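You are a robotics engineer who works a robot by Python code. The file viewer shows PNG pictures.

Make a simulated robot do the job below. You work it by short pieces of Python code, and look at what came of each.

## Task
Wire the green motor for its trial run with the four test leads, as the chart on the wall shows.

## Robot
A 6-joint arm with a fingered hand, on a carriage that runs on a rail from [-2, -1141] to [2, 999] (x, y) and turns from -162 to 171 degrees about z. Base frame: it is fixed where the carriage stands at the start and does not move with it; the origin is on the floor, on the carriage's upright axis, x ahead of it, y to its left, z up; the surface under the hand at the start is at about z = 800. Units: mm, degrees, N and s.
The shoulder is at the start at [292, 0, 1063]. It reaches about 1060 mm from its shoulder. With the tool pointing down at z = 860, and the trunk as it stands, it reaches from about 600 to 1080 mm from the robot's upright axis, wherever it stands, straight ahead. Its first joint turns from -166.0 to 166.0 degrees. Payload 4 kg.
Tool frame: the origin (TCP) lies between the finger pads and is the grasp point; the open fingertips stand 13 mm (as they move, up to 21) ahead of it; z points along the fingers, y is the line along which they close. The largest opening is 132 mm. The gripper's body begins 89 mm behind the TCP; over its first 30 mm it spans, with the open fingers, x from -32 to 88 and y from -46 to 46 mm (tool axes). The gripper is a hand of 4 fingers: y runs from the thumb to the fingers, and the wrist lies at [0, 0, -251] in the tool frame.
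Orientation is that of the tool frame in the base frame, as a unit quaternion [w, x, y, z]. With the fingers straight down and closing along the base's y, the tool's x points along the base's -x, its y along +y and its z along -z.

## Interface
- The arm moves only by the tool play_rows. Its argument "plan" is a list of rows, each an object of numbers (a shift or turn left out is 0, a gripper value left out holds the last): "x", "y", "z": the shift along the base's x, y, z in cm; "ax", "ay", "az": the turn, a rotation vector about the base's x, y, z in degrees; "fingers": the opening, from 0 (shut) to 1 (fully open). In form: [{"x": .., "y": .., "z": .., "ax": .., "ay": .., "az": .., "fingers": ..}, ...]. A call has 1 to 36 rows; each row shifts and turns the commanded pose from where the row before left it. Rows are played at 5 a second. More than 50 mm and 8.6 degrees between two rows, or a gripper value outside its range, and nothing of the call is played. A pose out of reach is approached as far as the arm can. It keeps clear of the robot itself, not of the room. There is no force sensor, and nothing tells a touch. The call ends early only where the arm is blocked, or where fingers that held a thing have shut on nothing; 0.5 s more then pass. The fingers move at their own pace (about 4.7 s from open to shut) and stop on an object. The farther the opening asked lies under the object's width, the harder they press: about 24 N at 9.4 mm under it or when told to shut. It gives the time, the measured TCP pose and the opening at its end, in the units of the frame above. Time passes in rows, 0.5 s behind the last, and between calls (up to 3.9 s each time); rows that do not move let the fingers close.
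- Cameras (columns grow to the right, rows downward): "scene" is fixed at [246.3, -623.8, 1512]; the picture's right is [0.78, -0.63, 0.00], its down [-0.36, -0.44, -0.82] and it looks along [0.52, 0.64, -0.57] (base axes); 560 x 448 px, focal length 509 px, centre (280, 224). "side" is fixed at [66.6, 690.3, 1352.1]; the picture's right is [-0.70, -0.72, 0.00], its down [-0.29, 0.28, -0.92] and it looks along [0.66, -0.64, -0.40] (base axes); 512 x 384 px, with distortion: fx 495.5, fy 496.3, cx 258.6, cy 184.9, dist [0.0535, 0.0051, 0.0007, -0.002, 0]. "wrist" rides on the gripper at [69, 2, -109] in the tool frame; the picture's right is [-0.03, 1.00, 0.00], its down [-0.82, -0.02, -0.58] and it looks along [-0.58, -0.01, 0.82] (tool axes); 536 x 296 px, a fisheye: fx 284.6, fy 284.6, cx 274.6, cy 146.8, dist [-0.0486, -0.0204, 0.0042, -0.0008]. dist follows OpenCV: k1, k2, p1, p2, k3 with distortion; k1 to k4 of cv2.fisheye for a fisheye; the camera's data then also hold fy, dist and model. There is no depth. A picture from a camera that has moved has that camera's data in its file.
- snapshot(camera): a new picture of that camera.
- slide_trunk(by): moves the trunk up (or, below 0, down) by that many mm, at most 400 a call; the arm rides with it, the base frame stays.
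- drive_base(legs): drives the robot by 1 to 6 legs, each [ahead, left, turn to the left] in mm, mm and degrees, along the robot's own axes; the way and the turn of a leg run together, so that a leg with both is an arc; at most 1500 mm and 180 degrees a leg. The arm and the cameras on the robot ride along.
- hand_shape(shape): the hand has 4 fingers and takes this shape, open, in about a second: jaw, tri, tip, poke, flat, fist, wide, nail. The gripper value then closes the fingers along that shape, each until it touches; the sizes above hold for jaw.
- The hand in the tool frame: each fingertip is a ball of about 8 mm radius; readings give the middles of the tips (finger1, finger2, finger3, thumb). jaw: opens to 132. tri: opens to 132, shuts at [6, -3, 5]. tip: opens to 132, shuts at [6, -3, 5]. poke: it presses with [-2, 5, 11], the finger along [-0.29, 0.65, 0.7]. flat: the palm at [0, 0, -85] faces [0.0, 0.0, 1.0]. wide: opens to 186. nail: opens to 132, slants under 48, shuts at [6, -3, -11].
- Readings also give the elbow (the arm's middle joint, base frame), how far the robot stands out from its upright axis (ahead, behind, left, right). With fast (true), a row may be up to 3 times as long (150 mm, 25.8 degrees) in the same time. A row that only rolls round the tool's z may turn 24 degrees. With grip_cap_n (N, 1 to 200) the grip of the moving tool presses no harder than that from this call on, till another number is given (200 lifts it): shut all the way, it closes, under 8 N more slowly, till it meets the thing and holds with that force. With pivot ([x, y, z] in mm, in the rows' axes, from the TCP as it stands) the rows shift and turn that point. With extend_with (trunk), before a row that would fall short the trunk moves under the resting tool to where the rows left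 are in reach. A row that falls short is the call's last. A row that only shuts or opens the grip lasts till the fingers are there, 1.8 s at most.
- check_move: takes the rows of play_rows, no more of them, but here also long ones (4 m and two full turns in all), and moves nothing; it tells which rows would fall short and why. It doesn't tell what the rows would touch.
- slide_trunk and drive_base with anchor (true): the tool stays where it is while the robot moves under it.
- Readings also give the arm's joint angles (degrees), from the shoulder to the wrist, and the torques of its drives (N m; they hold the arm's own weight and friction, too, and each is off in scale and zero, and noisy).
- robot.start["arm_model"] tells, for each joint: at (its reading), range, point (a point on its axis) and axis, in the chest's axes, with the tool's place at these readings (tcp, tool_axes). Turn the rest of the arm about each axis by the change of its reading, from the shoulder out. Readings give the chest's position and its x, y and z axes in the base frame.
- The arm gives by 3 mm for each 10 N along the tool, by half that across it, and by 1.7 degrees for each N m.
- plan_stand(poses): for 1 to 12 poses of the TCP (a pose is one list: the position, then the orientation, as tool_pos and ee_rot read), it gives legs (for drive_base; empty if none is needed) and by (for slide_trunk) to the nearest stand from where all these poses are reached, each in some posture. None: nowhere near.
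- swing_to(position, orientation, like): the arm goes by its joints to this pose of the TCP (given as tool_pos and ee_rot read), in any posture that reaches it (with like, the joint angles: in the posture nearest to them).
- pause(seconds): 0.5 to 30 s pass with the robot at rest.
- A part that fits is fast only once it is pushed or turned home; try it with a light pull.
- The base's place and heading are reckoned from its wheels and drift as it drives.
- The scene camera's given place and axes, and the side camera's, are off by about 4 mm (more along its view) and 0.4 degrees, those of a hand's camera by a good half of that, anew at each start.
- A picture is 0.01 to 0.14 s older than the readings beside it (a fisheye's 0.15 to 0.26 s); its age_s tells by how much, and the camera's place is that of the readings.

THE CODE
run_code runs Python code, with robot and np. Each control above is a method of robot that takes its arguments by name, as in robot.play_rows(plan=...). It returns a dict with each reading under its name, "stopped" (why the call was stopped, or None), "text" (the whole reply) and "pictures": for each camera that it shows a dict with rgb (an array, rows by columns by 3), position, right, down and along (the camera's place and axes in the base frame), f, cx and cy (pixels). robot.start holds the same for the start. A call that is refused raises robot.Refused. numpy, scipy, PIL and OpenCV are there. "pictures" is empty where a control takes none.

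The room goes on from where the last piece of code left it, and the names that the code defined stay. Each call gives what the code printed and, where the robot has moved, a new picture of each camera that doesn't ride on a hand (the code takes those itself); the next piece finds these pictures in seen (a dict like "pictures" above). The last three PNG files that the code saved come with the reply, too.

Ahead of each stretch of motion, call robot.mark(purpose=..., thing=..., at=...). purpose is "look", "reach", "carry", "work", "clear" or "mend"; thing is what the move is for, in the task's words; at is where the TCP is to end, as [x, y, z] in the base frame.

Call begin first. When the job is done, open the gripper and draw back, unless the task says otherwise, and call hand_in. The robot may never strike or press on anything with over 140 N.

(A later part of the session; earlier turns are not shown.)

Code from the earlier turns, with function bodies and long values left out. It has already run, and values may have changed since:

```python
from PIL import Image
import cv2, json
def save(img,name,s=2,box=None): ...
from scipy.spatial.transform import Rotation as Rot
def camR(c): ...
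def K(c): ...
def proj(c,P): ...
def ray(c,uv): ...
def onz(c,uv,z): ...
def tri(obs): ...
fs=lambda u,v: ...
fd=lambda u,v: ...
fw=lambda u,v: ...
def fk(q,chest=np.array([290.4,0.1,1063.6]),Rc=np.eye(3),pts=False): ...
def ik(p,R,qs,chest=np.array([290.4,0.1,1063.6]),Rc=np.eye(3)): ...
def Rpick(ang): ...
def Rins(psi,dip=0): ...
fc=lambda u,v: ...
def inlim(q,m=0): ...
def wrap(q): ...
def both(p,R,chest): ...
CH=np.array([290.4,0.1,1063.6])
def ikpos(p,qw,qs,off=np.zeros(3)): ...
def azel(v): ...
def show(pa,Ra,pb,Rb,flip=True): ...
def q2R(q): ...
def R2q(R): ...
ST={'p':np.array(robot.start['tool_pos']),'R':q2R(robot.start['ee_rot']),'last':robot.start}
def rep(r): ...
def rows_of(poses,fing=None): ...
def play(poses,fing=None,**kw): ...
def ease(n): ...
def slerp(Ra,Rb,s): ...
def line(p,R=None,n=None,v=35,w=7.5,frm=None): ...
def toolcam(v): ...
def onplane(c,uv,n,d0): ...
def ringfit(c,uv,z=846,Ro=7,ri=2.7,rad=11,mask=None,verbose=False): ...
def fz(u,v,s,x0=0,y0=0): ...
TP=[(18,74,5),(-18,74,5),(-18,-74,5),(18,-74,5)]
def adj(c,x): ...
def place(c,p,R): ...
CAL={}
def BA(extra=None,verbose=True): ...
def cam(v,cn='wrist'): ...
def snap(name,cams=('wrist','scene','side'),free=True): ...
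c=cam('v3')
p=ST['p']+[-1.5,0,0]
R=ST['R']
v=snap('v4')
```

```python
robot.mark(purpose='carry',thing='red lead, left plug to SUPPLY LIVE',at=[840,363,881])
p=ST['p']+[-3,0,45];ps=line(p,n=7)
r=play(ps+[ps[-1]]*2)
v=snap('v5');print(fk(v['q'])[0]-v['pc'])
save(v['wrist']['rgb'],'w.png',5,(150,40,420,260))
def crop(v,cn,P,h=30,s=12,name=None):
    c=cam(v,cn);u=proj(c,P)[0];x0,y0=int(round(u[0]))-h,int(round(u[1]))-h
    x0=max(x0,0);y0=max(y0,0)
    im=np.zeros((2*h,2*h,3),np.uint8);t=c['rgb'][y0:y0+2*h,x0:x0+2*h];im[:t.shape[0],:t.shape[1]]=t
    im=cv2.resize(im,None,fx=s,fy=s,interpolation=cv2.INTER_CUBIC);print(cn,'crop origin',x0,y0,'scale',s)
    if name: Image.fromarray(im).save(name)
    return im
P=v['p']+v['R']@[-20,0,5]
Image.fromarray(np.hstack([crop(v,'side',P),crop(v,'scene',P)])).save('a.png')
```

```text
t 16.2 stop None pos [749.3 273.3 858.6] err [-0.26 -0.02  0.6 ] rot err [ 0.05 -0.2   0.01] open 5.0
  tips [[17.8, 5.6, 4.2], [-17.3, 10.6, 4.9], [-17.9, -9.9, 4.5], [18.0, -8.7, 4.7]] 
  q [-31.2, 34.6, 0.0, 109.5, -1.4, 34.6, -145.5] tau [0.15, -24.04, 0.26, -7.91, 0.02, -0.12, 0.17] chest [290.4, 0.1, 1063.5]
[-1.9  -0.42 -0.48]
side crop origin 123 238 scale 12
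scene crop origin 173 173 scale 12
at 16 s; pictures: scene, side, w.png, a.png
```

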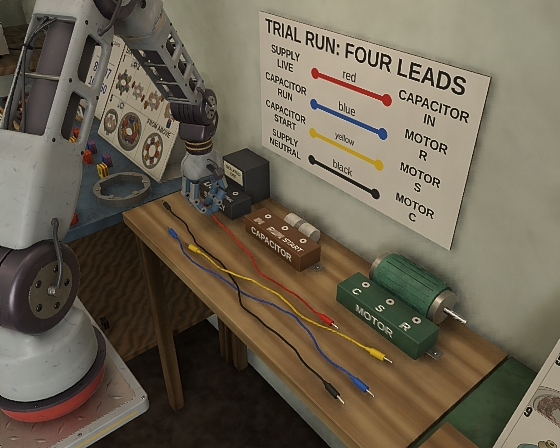

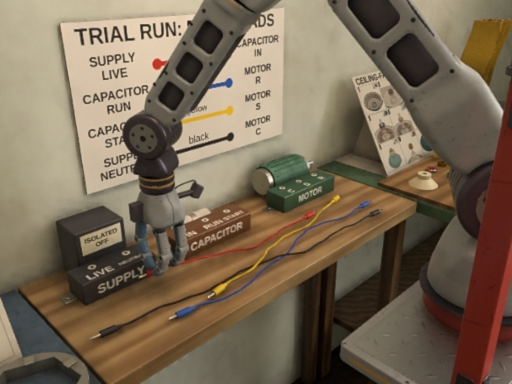

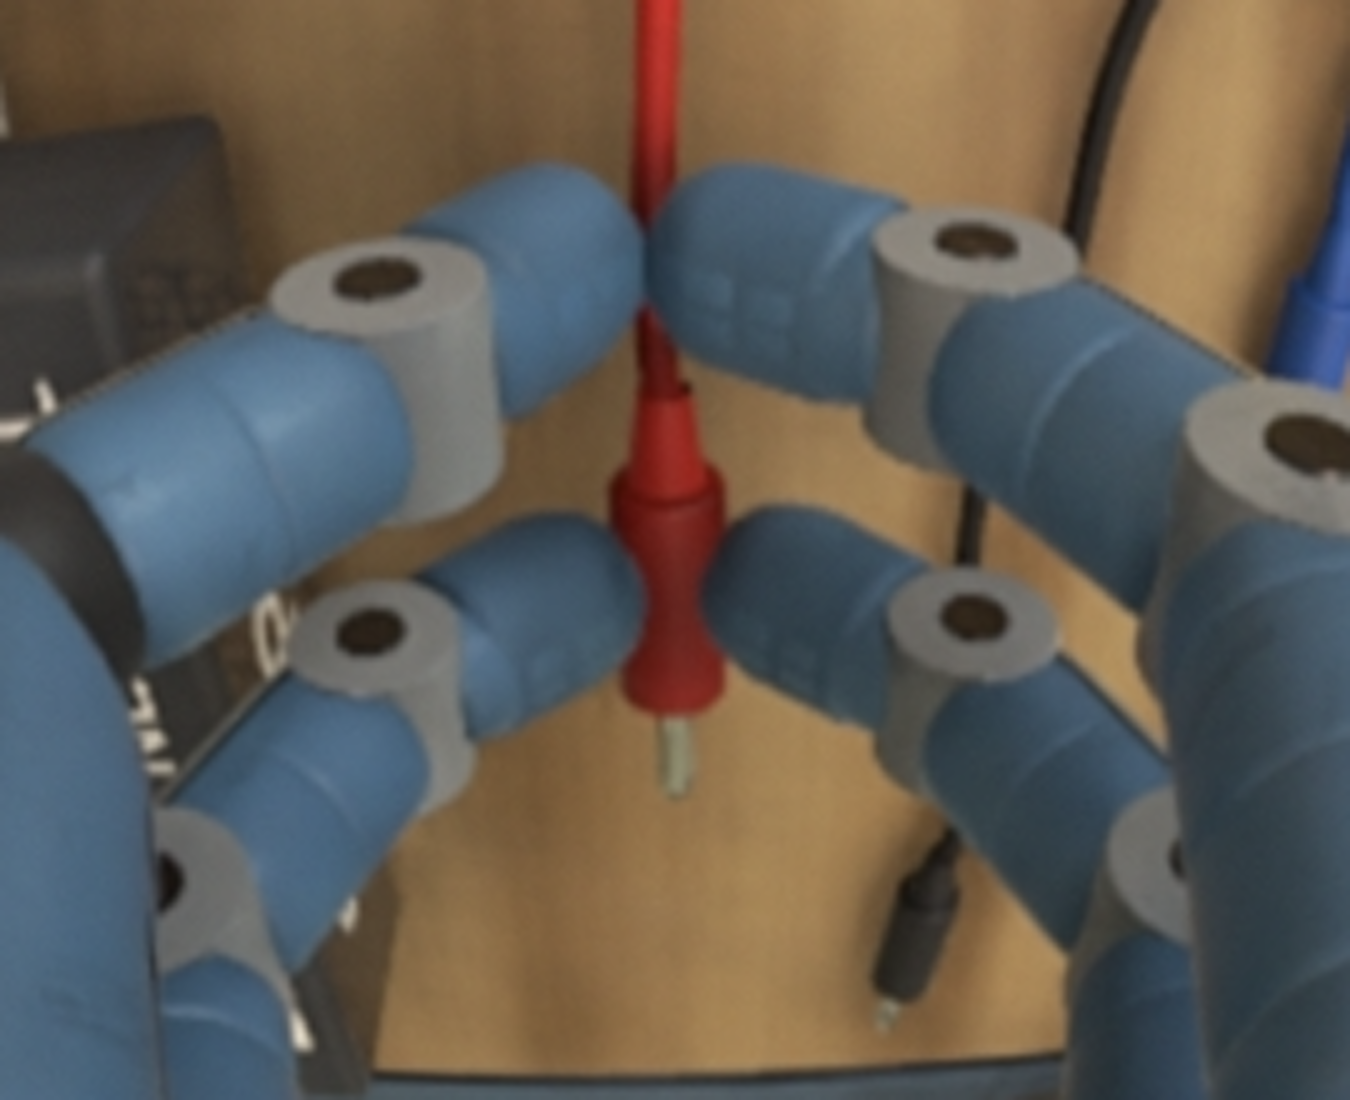

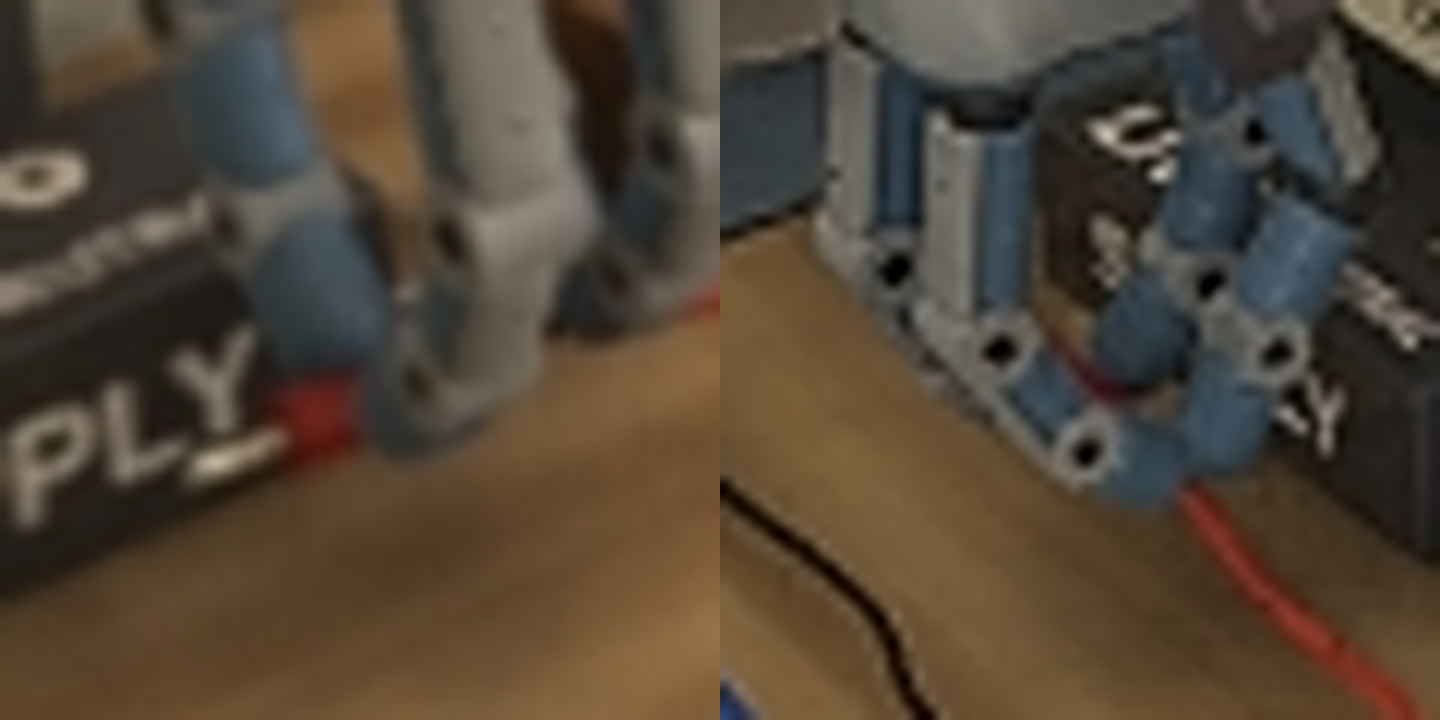

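```python
def totool(v,P): return v['R'].T@(np.array(P)-v['p'])
cw,cd=cam(v),cam(v,'side')
P,e=tri([(cw,fz(677,792,5,150,40)),(cd,fz(192,478,12,123,238))]);print('tip',totool(v,P),e)
P,e=tri([(cw,fz(674,678,5,150,40)),(cd,fz(285,434,12,123,238))]);print('front',totool(v,P),e)
def turnpath(pb,Rb,n,flip=True,via=None,off=np.array([-18,0,8.]),lift=0,qa=None):
    # the point 'off' of the tool runs on a Bezier curve, wrist joints run linearly
    pa,Ra=ST['p'],ST['R'];qa,e=ik(pa,Ra,ST['last']['joint angles'])
    qb,q2,_=both(pb,Rb,CH);qb=qb if (qb[5]>0)==flip else q2
    A=pa+Ra@off;B=pb+Rb@off;C=[A]+[np.array(x,float) for x in (via or [])]+[B]
    out=[];qs=[];q=qa
    for s in ease(n):
        c=list(C)
        while len(c)>1: c=[a+(b-a)*s for a,b in zip(c,c[1:])]
        q=ikpos(c[0],qa[4:]+(qb[4:]-qa[4:])*s,q,off);out.append(fk(q,CH));qs.append(q)
    out[-1]=(np.array(pb,float),Rb)
    return out,qs
def inspect(ps,qs=None):
    rows=rows_of(ps)
    for i,((p,R),r) in enumerate(zip(ps,rows)):
        print(i,p.round(),'pin',azel(-R[:,0]),'z',azel(R[:,2]),'wr',(p-251*R[:,2]).round(),'step %.0f %.1f'%(10*np.linalg.norm([r['x'],r['y'],r['z']]),np.linalg.norm([r['ax'],r['ay'],r['az']])),qs[i].round() if qs else '')
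    print(robot.check_move(plan=rows)['text'])
Rb=Rins(0);pb=np.array([812,363,925.])
ps,qs=turnpath(pb,Rb,20,via=[[750,305,920]]);inspect(ps,qs)
```

```text
tip [-50.95   1.65   9.15] [ 0.17 -0.21 -0.67 -0.45]
front [-34.13   1.27  10.21] [ 0.01 -0.01 -0.04 -0.03]
0 [750. 274. 860.] pin [89. -1.] z [-30. -88.] wr [ 742.  278. 1111.] step 2 1.7 [ -32.   35.    0.  109.   -3.   36. -145.]
1 [751. 275. 865.] pin [92. -3.] z [-50. -86.] wr [ 739.  289. 1115.] step 5 3.5 [ -33.   35.    0.  108.   -7.   37. -143.]
2 [752. 277. 872.] pin [95. -7.] z [-57. -82.] wr [ 733.  306. 1120.] step 7 5.4 [ -35.   34.    0.  107.  -12.   39. -141.]
3 [754. 281. 880.] pin [100. -12.] z [-57. -77.] wr [ 723.  329. 1125.] step 9 7.4 [ -37.   35.    0.  106.  -20.   42. -138.]
4 [756. 284. 888.] pin [105. -18.] z [-56. -71.] wr [ 710.  352. 1126.] step 9 7.6 [ -40.   35.    0.  105.  -27.   45. -135.]
5 [758. 289. 896.] pin [109. -24.] z [-53. -65.] wr [ 694.  374. 1123.] step 9 7.8 [ -43.   35.    0.  105.  -34.   48. -133.]
6 [761. 294. 903.] pin [113. -30.] z [-50. -59.] wr [ 677.  394. 1117.] step 9 8.0 [ -46.   36.    0.  104.  -42.   51. -130.]
7 [764. 299. 909.] pin [117. -37.] z [-47. -52.] wr [ 658.  412. 1106.] step 8 8.1 [ -48.   37.    0.  105.  -49.   54. -127.]
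8 [767. 305. 914.] pin [122. -44.] z [-43. -45.] wr [ 638.  426. 1093.] step 8 8.2 [ -51.   38.    0.  105.  -57.   57. -124.]
9 [770. 311. 918.] pin [126. -50.] z [-40. -39.] wr [ 619.  435. 1076.] step 8 8.2 [ -53.   40.    0.  106.  -64.   60. -121.]
10 [773. 317. 922.] pin [130. -57.] z [-36. -32.] wr [ 601.  440. 1056.] step 8 8.2 [ -55.   41.    0.  108.  -71.   63. -118.]
11 [776. 323. 924.] pin [135. -63.] z [-32. -26.] wr [ 585.  441. 1036.] step 8 8.0 [ -56.   43.    0.  109.  -79.   66. -115.]
12 [780. 329. 926.] pin [141. -69.] z [-27. -21.] wr [ 572.  436. 1015.] step 8 7.7 [ -57.   44.    0.  111.  -86.   69. -112.]
13 [785. 336. 928.] pin [147. -74.] z [-22. -16.] wr [562. 428. 995.] step 8 7.4 [ -58.   46.    0.  113.  -93.   72. -110.]
14 [790. 342. 928.] pin [155. -79.] z [-18. -11.] wr [555. 416. 977.] step 8 7.0 [ -58.   47.    0.  115. -101.   75. -107.]
15 [795. 348. 928.] pin [164. -83.] z [-13.  -7.] wr [552. 402. 960.] step 8 6.5 [ -57.   49.    0.  116. -108.   78. -104.]
16 [802. 354. 927.] pin [174. -86.] z [-8. -4.] wr [553. 387. 945.] step 9 6.1 [ -56.   50.    0.  118. -115.   81. -101.]
17 [807. 359. 926.] pin [-177.  -88.] z [-4. -2.] wr [556. 375. 935.] step 7 4.4 [ -55.   51.    0.  119. -121.   83.  -99.]
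18 [810. 362. 925.] pin [-170.  -89.] z [-1. -1.] wr [559. 367. 928.] step 5 2.8 [ -54.   52.    0.  119. -125.   84.  -97.]
19 [812. 363. 925.] pin [-180.  -90.] z [0. 0.] wr [561. 363. 925.] step 2 1.4 [ -53.   52.    0.  120. -126.   85.  -97.]
every row is in reach
fingertips at the last pose, as now bent (base frame): [[815.0, 356.0, 943.0], [817.0, 351.0, 907.0], [816.0, 371.0, 907.0], [816.0, 370.0, 943.0]]
at 16 s; pictures: scene, side
```

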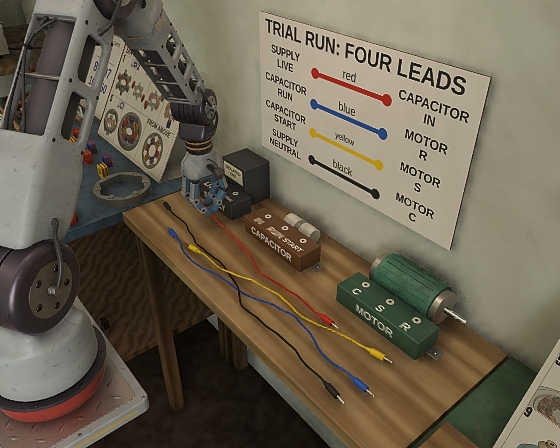

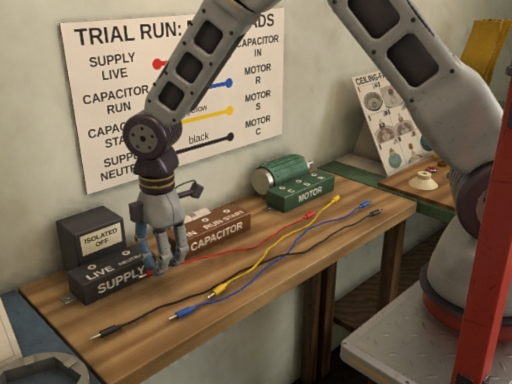

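```python
r=play(ps+[ps[-1]]*2)
v=snap('v6');print(fk(v['q'])[0]-v['pc'])
save(v['wrist']['rgb'],'w.png',2.5);save(v['wrist']['rgb'],'b.png',8,(220,110,350,270))
P=v['p']+v['R']@[-45,0,5]
Image.fromarray(np.hstack([crop(v,'side',P),crop(v,'scene',P)])).save('a.png')
```

```text
t 17.9 stop stopped in row 6: the held thing left the tool; the commanded pose is now the measured one pos [758.  285.7 892.1] err [-54.  -77.3 -32.9] rot err [ 47.79  56.42 -57.97] open 0.1
  tips [[18.2, 7.4, 4.9], [-17.3, 8.3, 5.2], [-17.7, -6.9, 5.0], [17.9, -7.0, 5.1]] 
  q [-40.8, 34.9, 0.0, 105.1, -29.4, 45.9, -134.6] tau [-0.04, -24.46, 0.59, -7.8, -0.24, 0.09, 0.19] chest [290.4, 0.1, 1063.5]
[-54.99 -77.27 -33.89]
side crop origin 79 232 scale 12
scene crop origin 174 151 scale 12
at 18 s; pictures: scene, side, w.png, b.png, a.png
```

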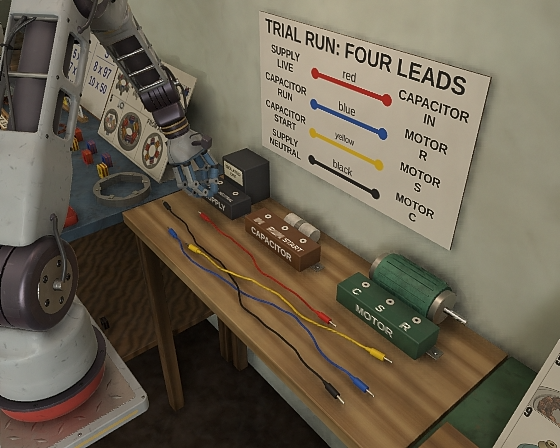

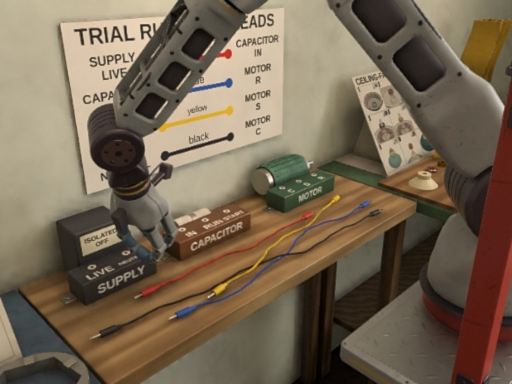

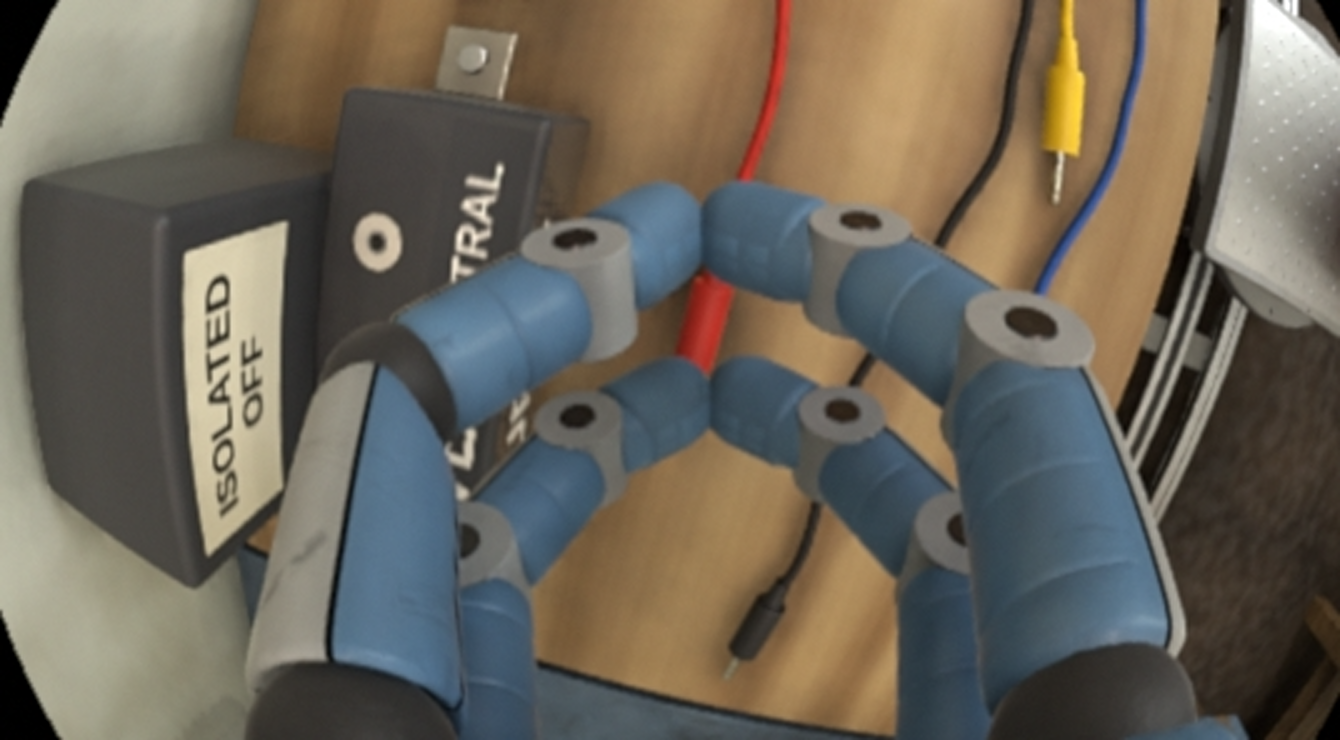

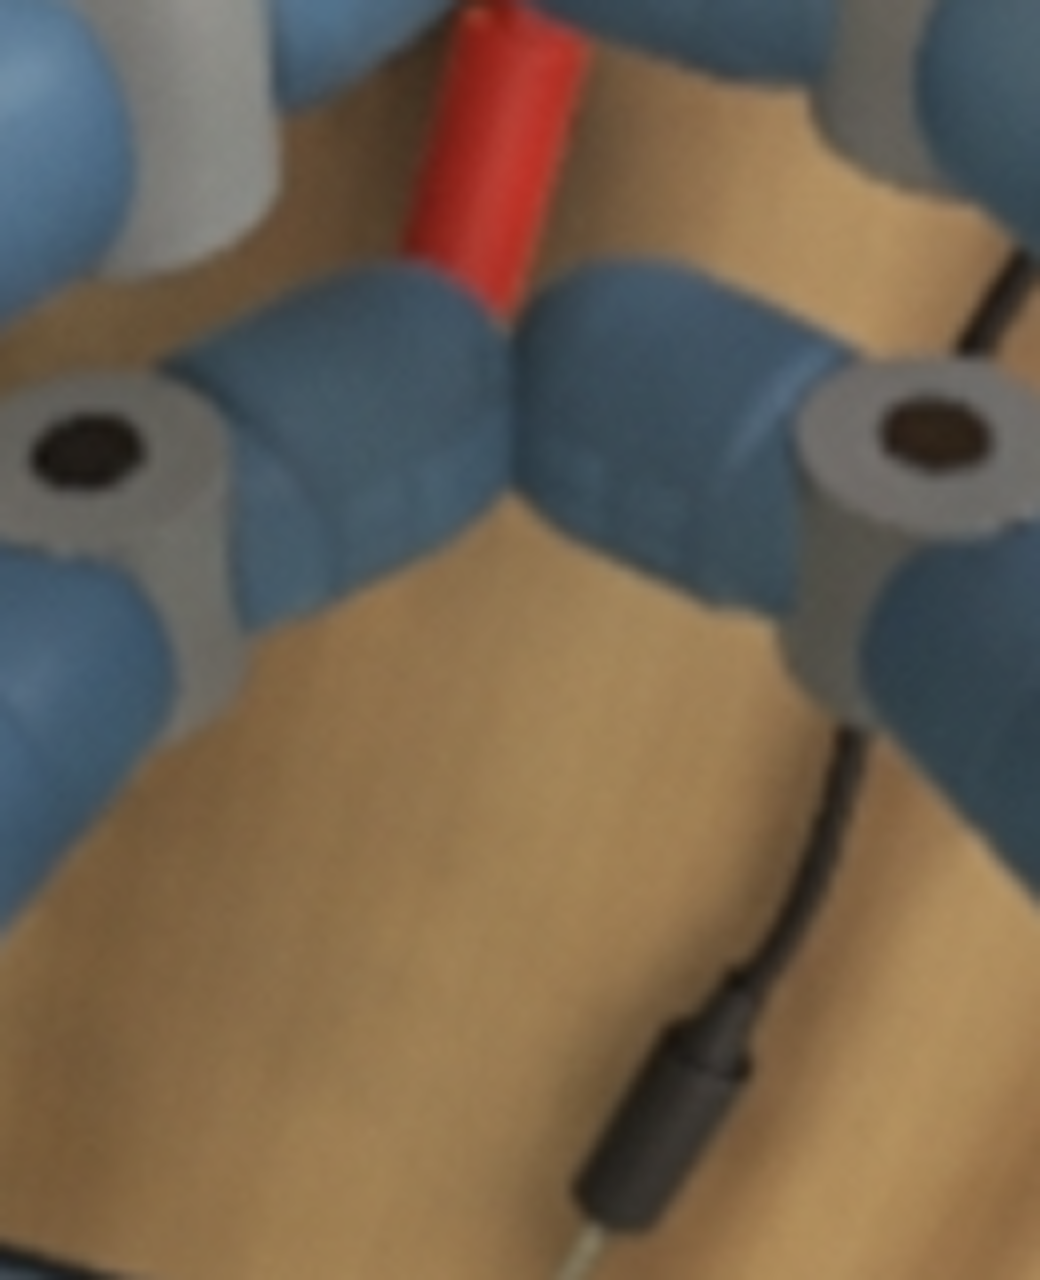

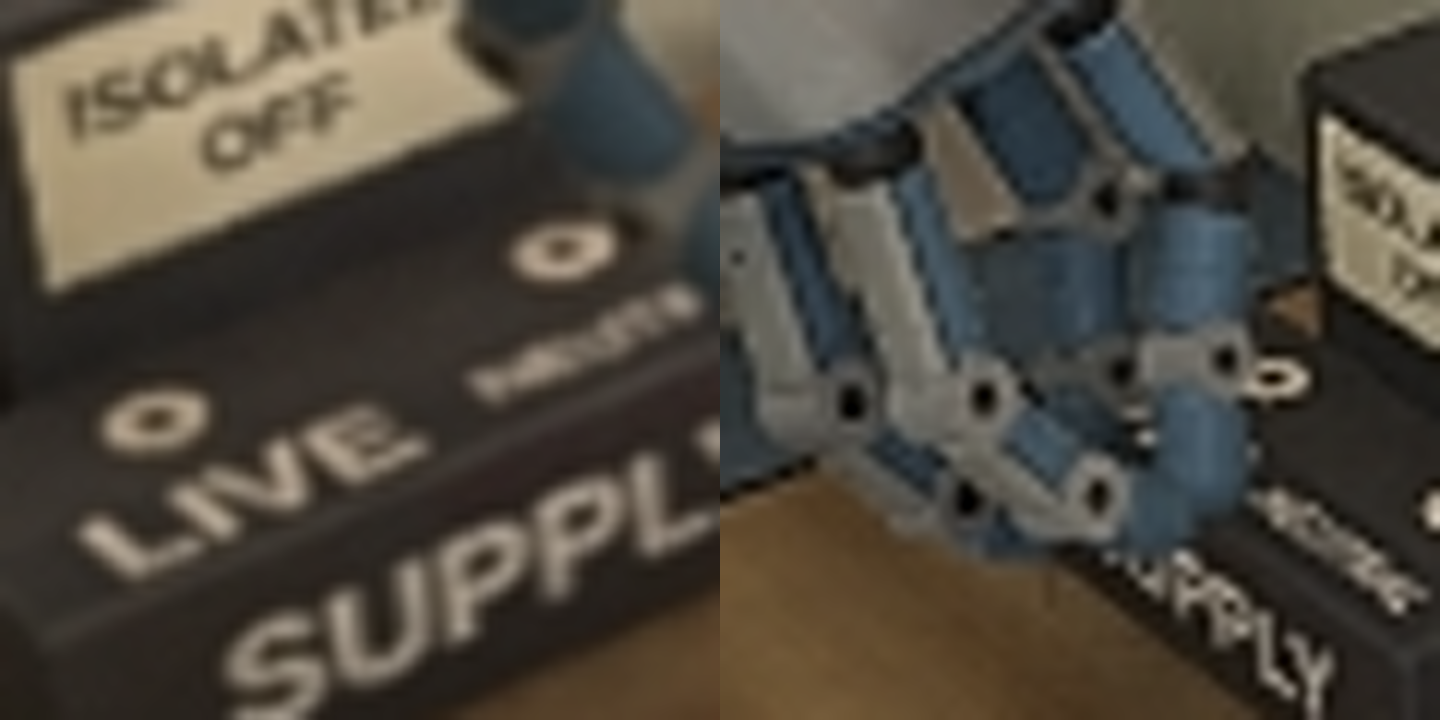

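```python
def play(poses,fing=None,**kw):
    rows=rows_of(poses,fing);r=robot.play_rows(plan=rows,**kw)
    ST['p'],ST['R']=np.array(poses[-1][0],float),poses[-1][1]
    if r['stopped']: ST['p'],ST['R']=np.array(r['tool_pos']),q2R(r['ee_rot'])
    rep(r);print('  fk-cmd',fk(np.array(r['joint angles']))[0]-ST['p']);return r
ST['p'],ST['R']=np.array(r['tool_pos']),q2R(r['ee_rot'])
v=snap('v6')
for uv,x in [((424,256),27.7),((984,245),27.7),((1168,355),27.7),((474,446),-8.3),((941,436),-8.3)]: print(onplane(CAL['w'],fw(*uv),[1,0,0],x))
print([v['p']+v['R']@np.array(t) for t in TP])
P=[748,303,806]
Image.fromarray(np.hstack([crop(v,'side',P),crop(v,'scene',P)])).save('a.png')
```

```text
[ 27.7  -40.2  -20.33]
[ 27.7   40.13 -20.3 ]
[ 27.7   56.62 -48.48]
[ -8.3  -39.74 -20.4 ]
[ -8.3   39.86 -20.41]
[array([694.07, 244.57, 885.27]), array([684.58, 277.1 , 873.1 ]), array([824.  , 323.94, 889.59]), array([833.49, 291.41, 901.75])]
side crop origin 121 263 scale 12
scene crop origin 171 188 scale 12
at 18 s; pictures: a.png
```

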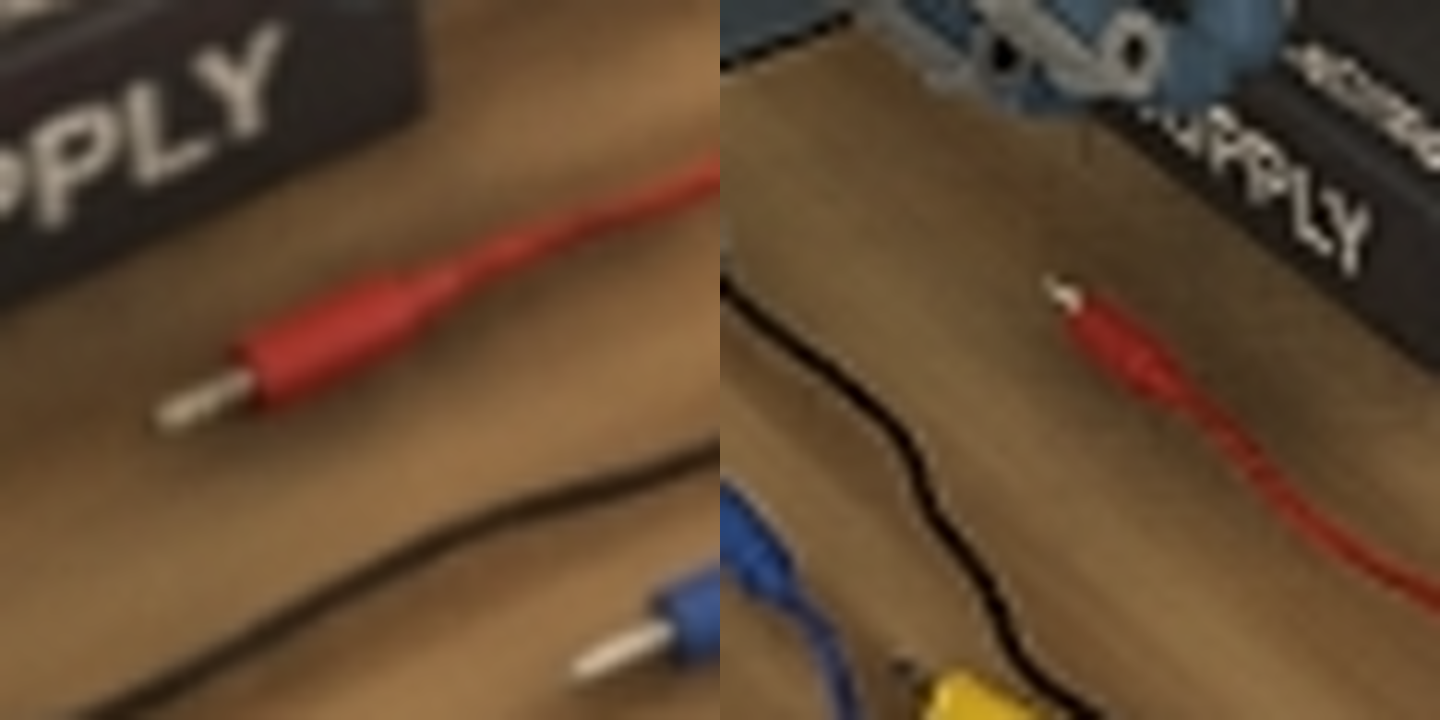

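```python
cd,cs=cam(v,'side'),cam(v,'scene')
a=[onz(cd,fz(*u,12,121,263),806.4) for u in[(157,420),(325,341),(460,272)]];b=[onz(cs,fz(u[0]-720,u[1],12,171,188),806.4) for u in[(1047,281),(1118,340),(1183,395)]]
print(a,b)
ctr=(a[1]+b[1])/2;d=a[0]+b[0]-a[2]-b[2];ang=np.degrees(np.arctan2(d[1],d[0]));print(ctr,ang)
R=Rpick(ang);p=ctr+R[:,0]*21;p[2]=836
robot.mark(purpose='mend',thing='red lead, left plug',at=[float(p[0]),float(p[1]),798.])
r=robot.hand_shape(shape='nail')
pm=p.copy();pm[2]=868
ps=line(pm,R,n=14);ps+=line(p,R,n=6,frm=ps[-1])
r=play(ps+[ps[-1]]*2,20/132)
v=snap('v7');save(v['wrist']['rgb'],'w.png',2.5)
```

```text
[array([756.98, 333.27, 806.4 ]), array([756.22, 304.69, 806.4 ]), array([756.83, 279.98, 806.4 ])] [array([757.66, 334.92, 806.4 ]), array([757.25, 306.59, 806.4 ]), array([756.7 , 281.04, 806.4 ])]
[756.74 305.64 806.4 ] 89.40442431250553
t 23.4 stop None pos [757.7 284.4 832.7] err [ 1.18 -0.24 -3.3 ] rot err [-0.16 -0.16 -0.05] open 19.8
  tips [[17.6, 18.2, -10.5], [-17.9, 18.6, -10.5], [-17.5, -18.0, -10.7], [18.3, -17.5, -11.2]] 
  q [-31.5, 38.7, 0.0, 106.1, -0.2, 35.2, -147.6] tau [0.13, -26.07, 0.49, -7.38, 0.05, -0.11, 0.18] chest [290.4, 0.1, 1063.6]
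  fk-cmd [-0.4   0.22 -2.04]
at 23 s; pictures: scene, side, w.png
```

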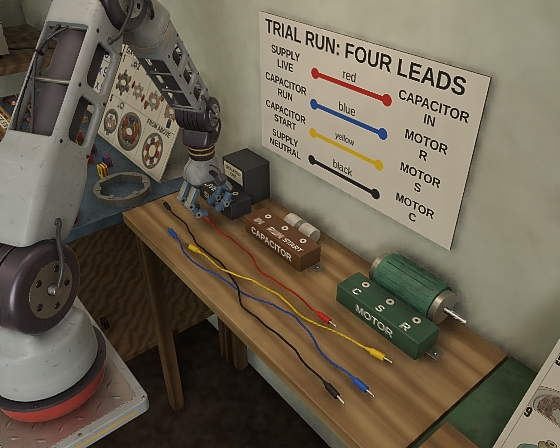

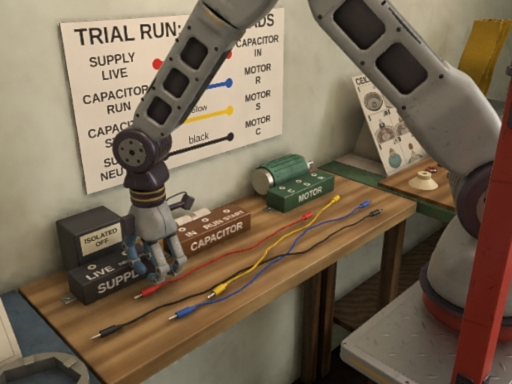

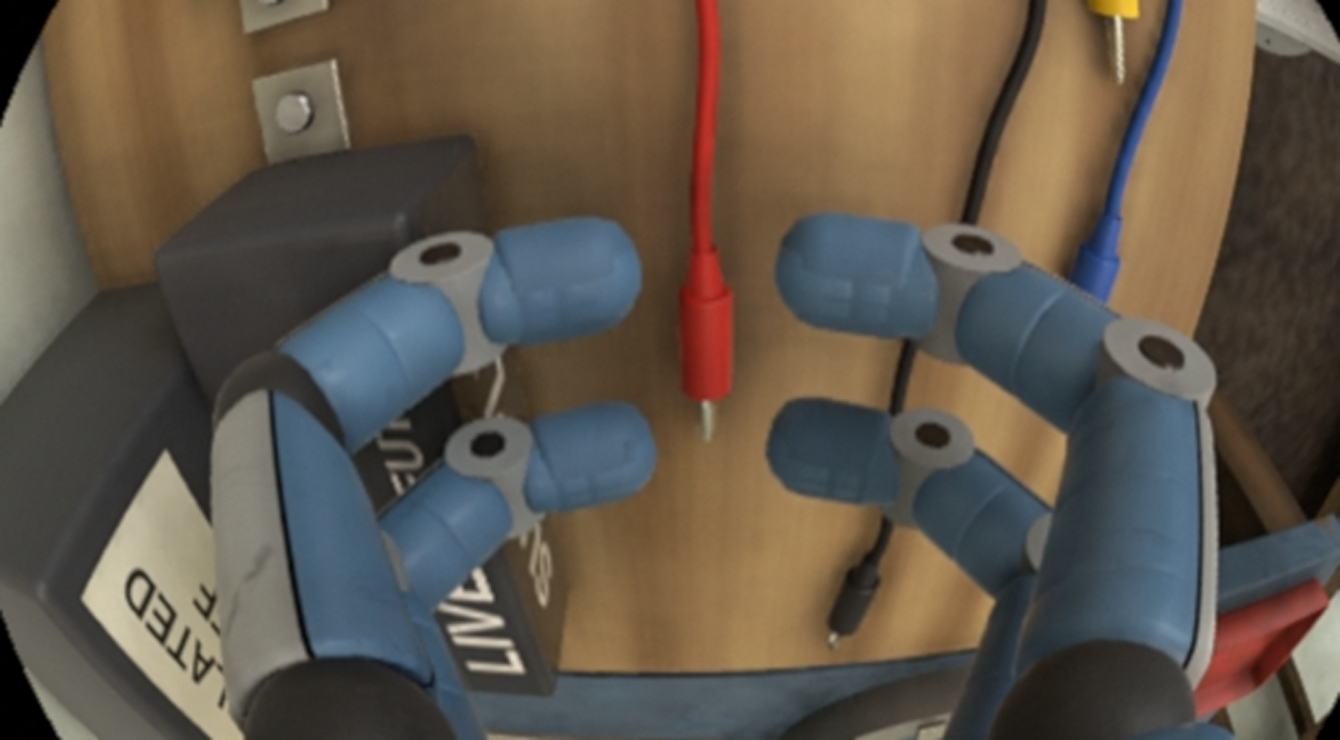

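```python
ST['p']=ST['p']+[0.6,0.1,-2.4]
v=snap('v7');c=cam(v)
print('plug',[onz(c,fw(*u),806.4) for u in[(707,438),(706.5,343),(705,252)]])
print('blk',[onz(c,fw(*u),802.5) for u in[(1020,80),(973,205),(904,370),(880,550)]])
print('box',onz(c,fw(472,136),800.4),onz(c,fw(402,216),843.5),onz(c,fw(554,693),843.5),'yel',onz(c,fw(1120,82),806.4))
def fingers(p,R,op):
    h=op/2+8;out=[]
    for x in(18,-18):
        for s in(1,-1):
            J=np.array([[x,s*h,-11],[x,s*(h+19.5),-20.4],[x,s*(56.6+(h-20.5)*.7),-48.5],[x,s*33,-89]])
            out.append(np.vstack([a+(b-a)*t for a,b in zip(J,J[1:]) for t in np.linspace(0,1,15)])@R.T+p)
    return out
BOX=[((804,254,800),(866,402,844)),((804,0,800),(866,197,844)),((804,-310,800),(866,-112,844)),((866,275,800),(935,380,905))]
def boxclear(p,R,op):
    Q=np.vstack(fingers(p,R,op));return min(np.linalg.norm(Q-np.clip(Q,a,b),axis=1).min() for a,b in BOX)-8.5
def plugclear(p,R,op,ctr,ang):
    d=np.array([np.cos(np.radians(ang)),np.sin(np.radians(ang)),0]);o=[]
    for Q in fingers(p,R,op):
        s=(Q-ctr)@d;r=np.linalg.norm(Q-ctr-np.outer(s,d),axis=1)
        o.append(min(np.hypot(np.maximum(r-rad,0),s-np.clip(s,a,b)).min() for a,b,rad in[(-14,14,6),(14,30,2),(-25,-14,3.8),(-70,-25,2)])-8)
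    return np.array(o)
ctr=np.array([757,305.6,806.4])
for ang in(25,30,35,40):
  for op in(20,26,30):
    R=Rpick(ang);T=np.array([773,300,812]);p=T-R@[-18,-(op/2+8),-11]
    print(ang,op,round(boxclear(p,R,op),1),plugclear(p,R,op,ctr,89.4))
```

```text
plug [array([757.32, 333.25, 806.4 ]), array([756.89, 304.7 , 806.4 ]), array([756.7 , 281.75, 806.4 ])]
blk [array([688.94, 242.28, 802.5 ]), array([696.9 , 272.26, 802.5 ]), array([707.9 , 316.83, 802.5 ]), array([703.82, 386.52, 802.5 ])]
box [804.59 254.39 800.4 ] [804.1  254.07 843.5 ] [803.53 400.05 843.5 ] yel [664.52 238.25 806.4 ]
25 20 7.8 [18.45  4.51 -4.38  3.01]
25 26 8.2 [21.15  4.51 -3.33  3.01]
25 30 8.4 [23.39  4.51 -0.29  3.01]
30 20 5.1 [19.72  3.34 -3.96  3.01]
30 26 5.6 [22.74  3.34 -2.23  3.01]
30 30 5.8 [24.8   3.34  0.36  3.01]
35 20 2.6 [20.63  2.38 -2.56  3.01]
35 26 3.1 [24.08  2.38  0.09  3.01]
35 30 3.4 [26.38  2.38  2.28  3.01]
40 20 0.3 [21.15  1.21 -0.74  3.01]
40 26 0.8 [25.01  1.21  2.59  3.01]
40 30 1.2 [27.59  1.21  4.97  3.01]
at 23 s; pictures: none, as the robot has not moved
```

```python
def Ry_tool(a): return Rot.from_rotvec([0,np.radians(a),0]).as_matrix()
def Rx_tool(a): return Rot.from_rotvec([np.radians(a),0,0]).as_matrix()
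def poseT(T,ang,op,pitch=0,side=-1):
    R=Rpick(ang)@Ry_tool(pitch);return (np.array(T,float)-R@[-18,side*(op/2+8),-11],R)
Rt=Rpick(30)@Ry_tool(6);print('rear minus front height',36*Rt[2,0])
T0=ST['p']+ST['R']@[-18,-18,-11];print(T0)
keys=[((775,302,843),85,24,0),((774.5,302,841),77,28,1),((774,301.5,838),69,32,2),((774,301,835),61,32,3),((773.5,301,832),53,32,4),((773,300.5,829),45,32,5),((773,300,826),37,32,6),((773,300,822),31,32,6),((773,300,817),30,32,6),((773,300,813),30,32,6),
((771,300,812),30,32,6),((767,300,812),30,32,6),((762,300,812),30,32,6),((757,300,812),30,32,6),((752,300,812),30,32,6),((749,300,812),30,32,6),((750,300,816),30,32,6),((751,300,823),32,32,5),((752,300,829),38,30,4),((753,300,832),46,27,3),((753,300,834),54,24,2),((753,300,835),62,21,1),((754,300,835),70,21,0),((754,300,835),78,21,0),((754,300,835),85,21,0),((754,300,835),90,21,0),((754,300,835),92,21,0)]
ps=[poseT(*k) for k in keys]
print([round(boxclear(p,R,k[2]),1) for (p,R),k in zip(ps,keys)])
if Rt[2,0]>0 and min(boxclear(p,R,k[2]) for (p,R),k in zip(ps,keys))>1:
    r=play(ps+[ps[-1]]*2,[k[2]/132 for k in keys]+[21/132]*2)
    v=snap('v8');save(v['wrist']['rgb'],'w.png',2.5)
```

```text
rear minus front height 3.763024677635525
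[775.3  302.55 844.6 ]
[np.float64(4.2), np.float64(3.8), np.float64(3.4), np.float64(3.0), np.float64(3.4), np.float64(4.3), np.float64(5.2), np.float64(5.9), np.float64(4.5), np.float64(3.1), np.float64(4.7), np.float64(8.4), np.float64(13.2), np.float64(18.1), np.float64(23.0), np.float64(26.0), np.float64(25.9), np.float64(26.9), np.float64(26.0), np.float64(23.8), np.float64(22.5), np.float64(21.2), np.float64(19.2), np.float64(18.3), np.float64(17.8), np.float64(17.7), np.float64(16.7)]
t 29.3 stop None pos [737.4 281.3 825.4] err [ 1.26 -0.07  1.4 ] rot err [-0.16 -0.   -0.22] open 20.4
  tips [[18.0, 18.6, -10.3], [-17.9, 18.6, -10.5], [-17.5, -18.0, -10.7], [18.3, -19.0, -11.2]] 
  q [-32.3, 38.0, 0.0, 109.8, -0.1, 32.3, -149.4] tau [-0.37, -25.33, 0.39, -7.29, -0.06, -0.14, 0.19] chest [290.4, 0.1, 1063.6]
  fk-cmd [-0.59 -0.18  0.88]
at 29 s; pictures: scene, side, w.png
```

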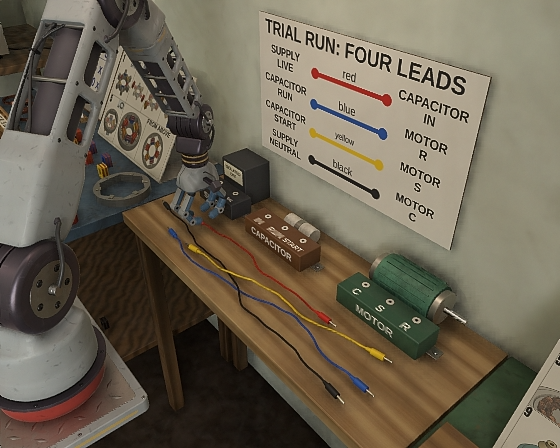

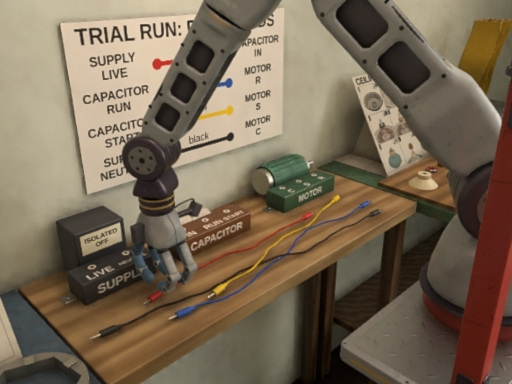

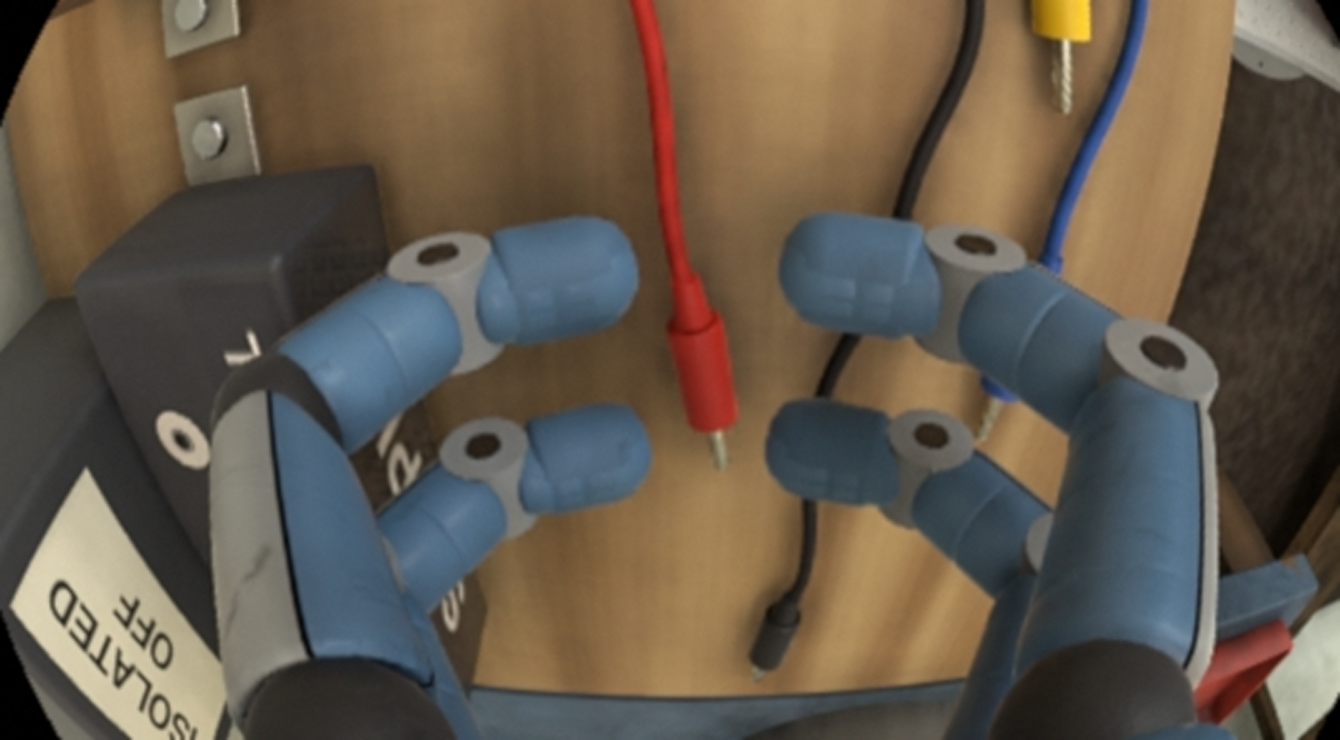

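```python
ST['p']=ST['p']+[0,0,0.5];v=snap('v8');c=cam(v)
Q=[onz(c,fw(*u),806.4) for u in[(721,467),(704,371),(686,280)]];d=Q[0]-Q[2];ang=np.degrees(np.arctan2(d[1],d[0]));ctr=Q[1];print(Q,ang)
R=Rpick(ang-1.5);p=ctr+R[:,0]*21+[-1,0,0];p[2]=797.5
print(boxclear(p,R,20.5),plugclear(p,R,20.5,ctr,ang))
```

```text
[array([731.06, 331.71, 806.4 ]), array([735.87, 302.93, 806.4 ]), array([739.96, 280.47, 806.4 ])] 99.8580470199221
0.7386965463572164 [10.36  6.37  5.42  3.31]
at 29 s; pictures: none, as the robot has not moved
```

```python
pm=p+[0,0,16];ps=line(pm,R,n=2);ps+=line(p,R,n=4,frm=ps[-1])
r=play(ps)
v=snap('v9',free=False);save(v['wrist']['rgb'],'w.png',5,(150,40,420,260))
```

```text
t 30.8 stop None pos [735.7 281.4 799.6] err [-2.22 -0.75  2.1 ] rot err [-0.25  0.06 -0.41] open 20.3
  tips [[18.0, 18.6, -10.3], [-17.9, 18.6, -10.5], [-17.5, -18.0, -10.7], [18.8, -18.3, -11.1]] 
  q [-32.4, 40.8, 0.0, 109.9, -0.4, 29.3, -155.3] tau [0.61, -25.62, 0.59, -6.98, -0.08, -0.32, 0.21] chest [290.3, 0.1, 1063.6]
  fk-cmd [-2.62 -0.78  1.25]
at 31 s; pictures: scene, side, w.png
```

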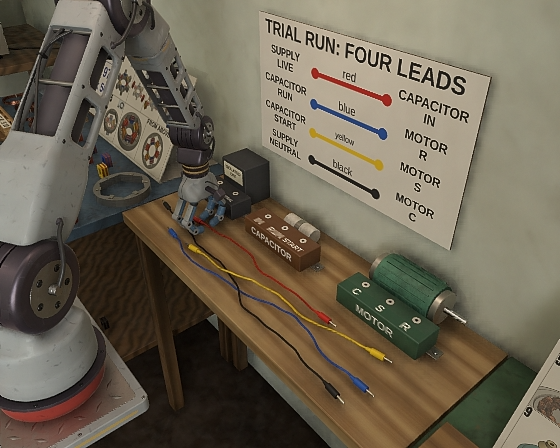

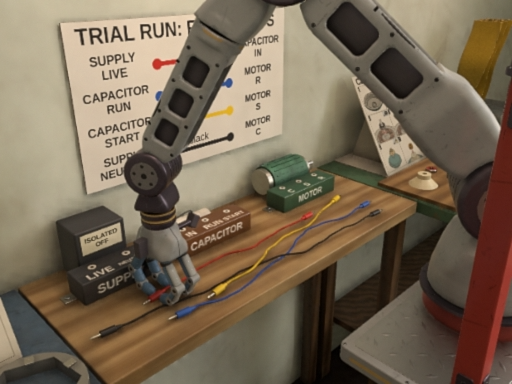

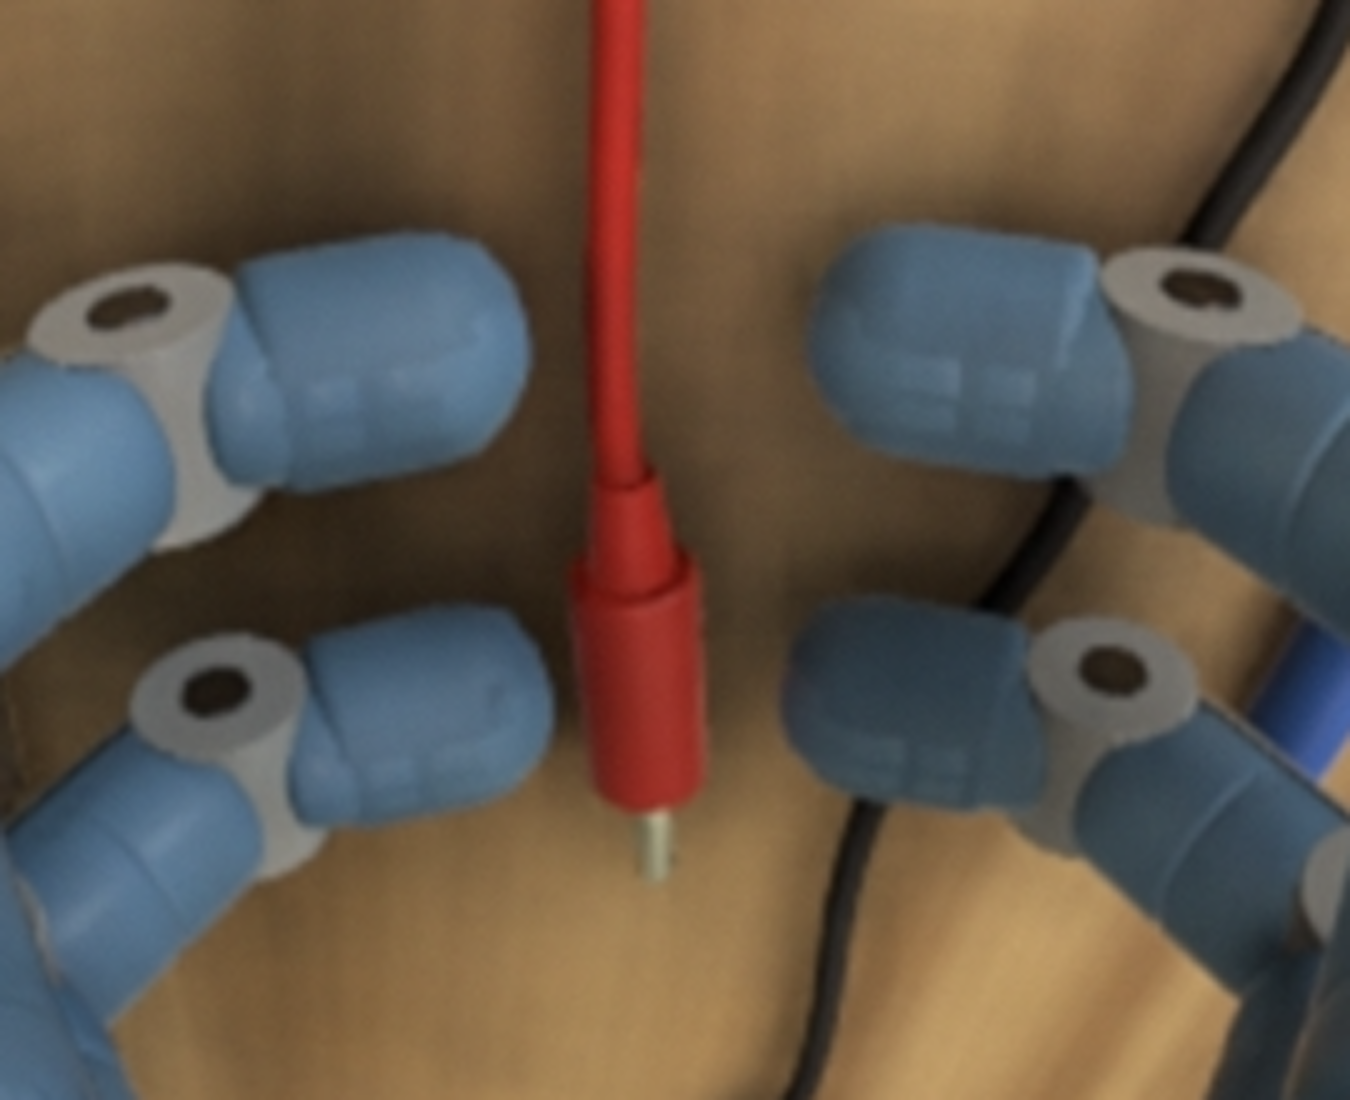

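```python
p=ST['p']+[-2.5,0,-1];R=ST['R']
r=play([(p,R)]*5,[17/132,0,0,0,0],grip_cap_n=5)
v=snap('v10',free=False);save(v['wrist']['rgb'],'w.png',5,(150,40,420,260))
```

```text
t 33.3 stop None pos [734.  282.5 797.8] err [-1.42  0.35  1.3 ] rot err [-0.17  0.15 -0.41] open 2.2
  tips [[17.8, 6.9, -9.9], [-18.2, 11.2, -10.9], [-17.9, -11.8, -10.8], [18.3, -8.5, -9.7]] 
  q [-32.5, 40.8, 0.0, 110.1, -0.2, 29.2, -155.3] tau [0.01, -25.39, 0.43, -7.08, 0.04, -0.09, 0.19] chest [290.3, 0.1, 1063.6]
  fk-cmd [-2.12 -0.45  1.49]
at 33 s; pictures: scene, side, w.png
```

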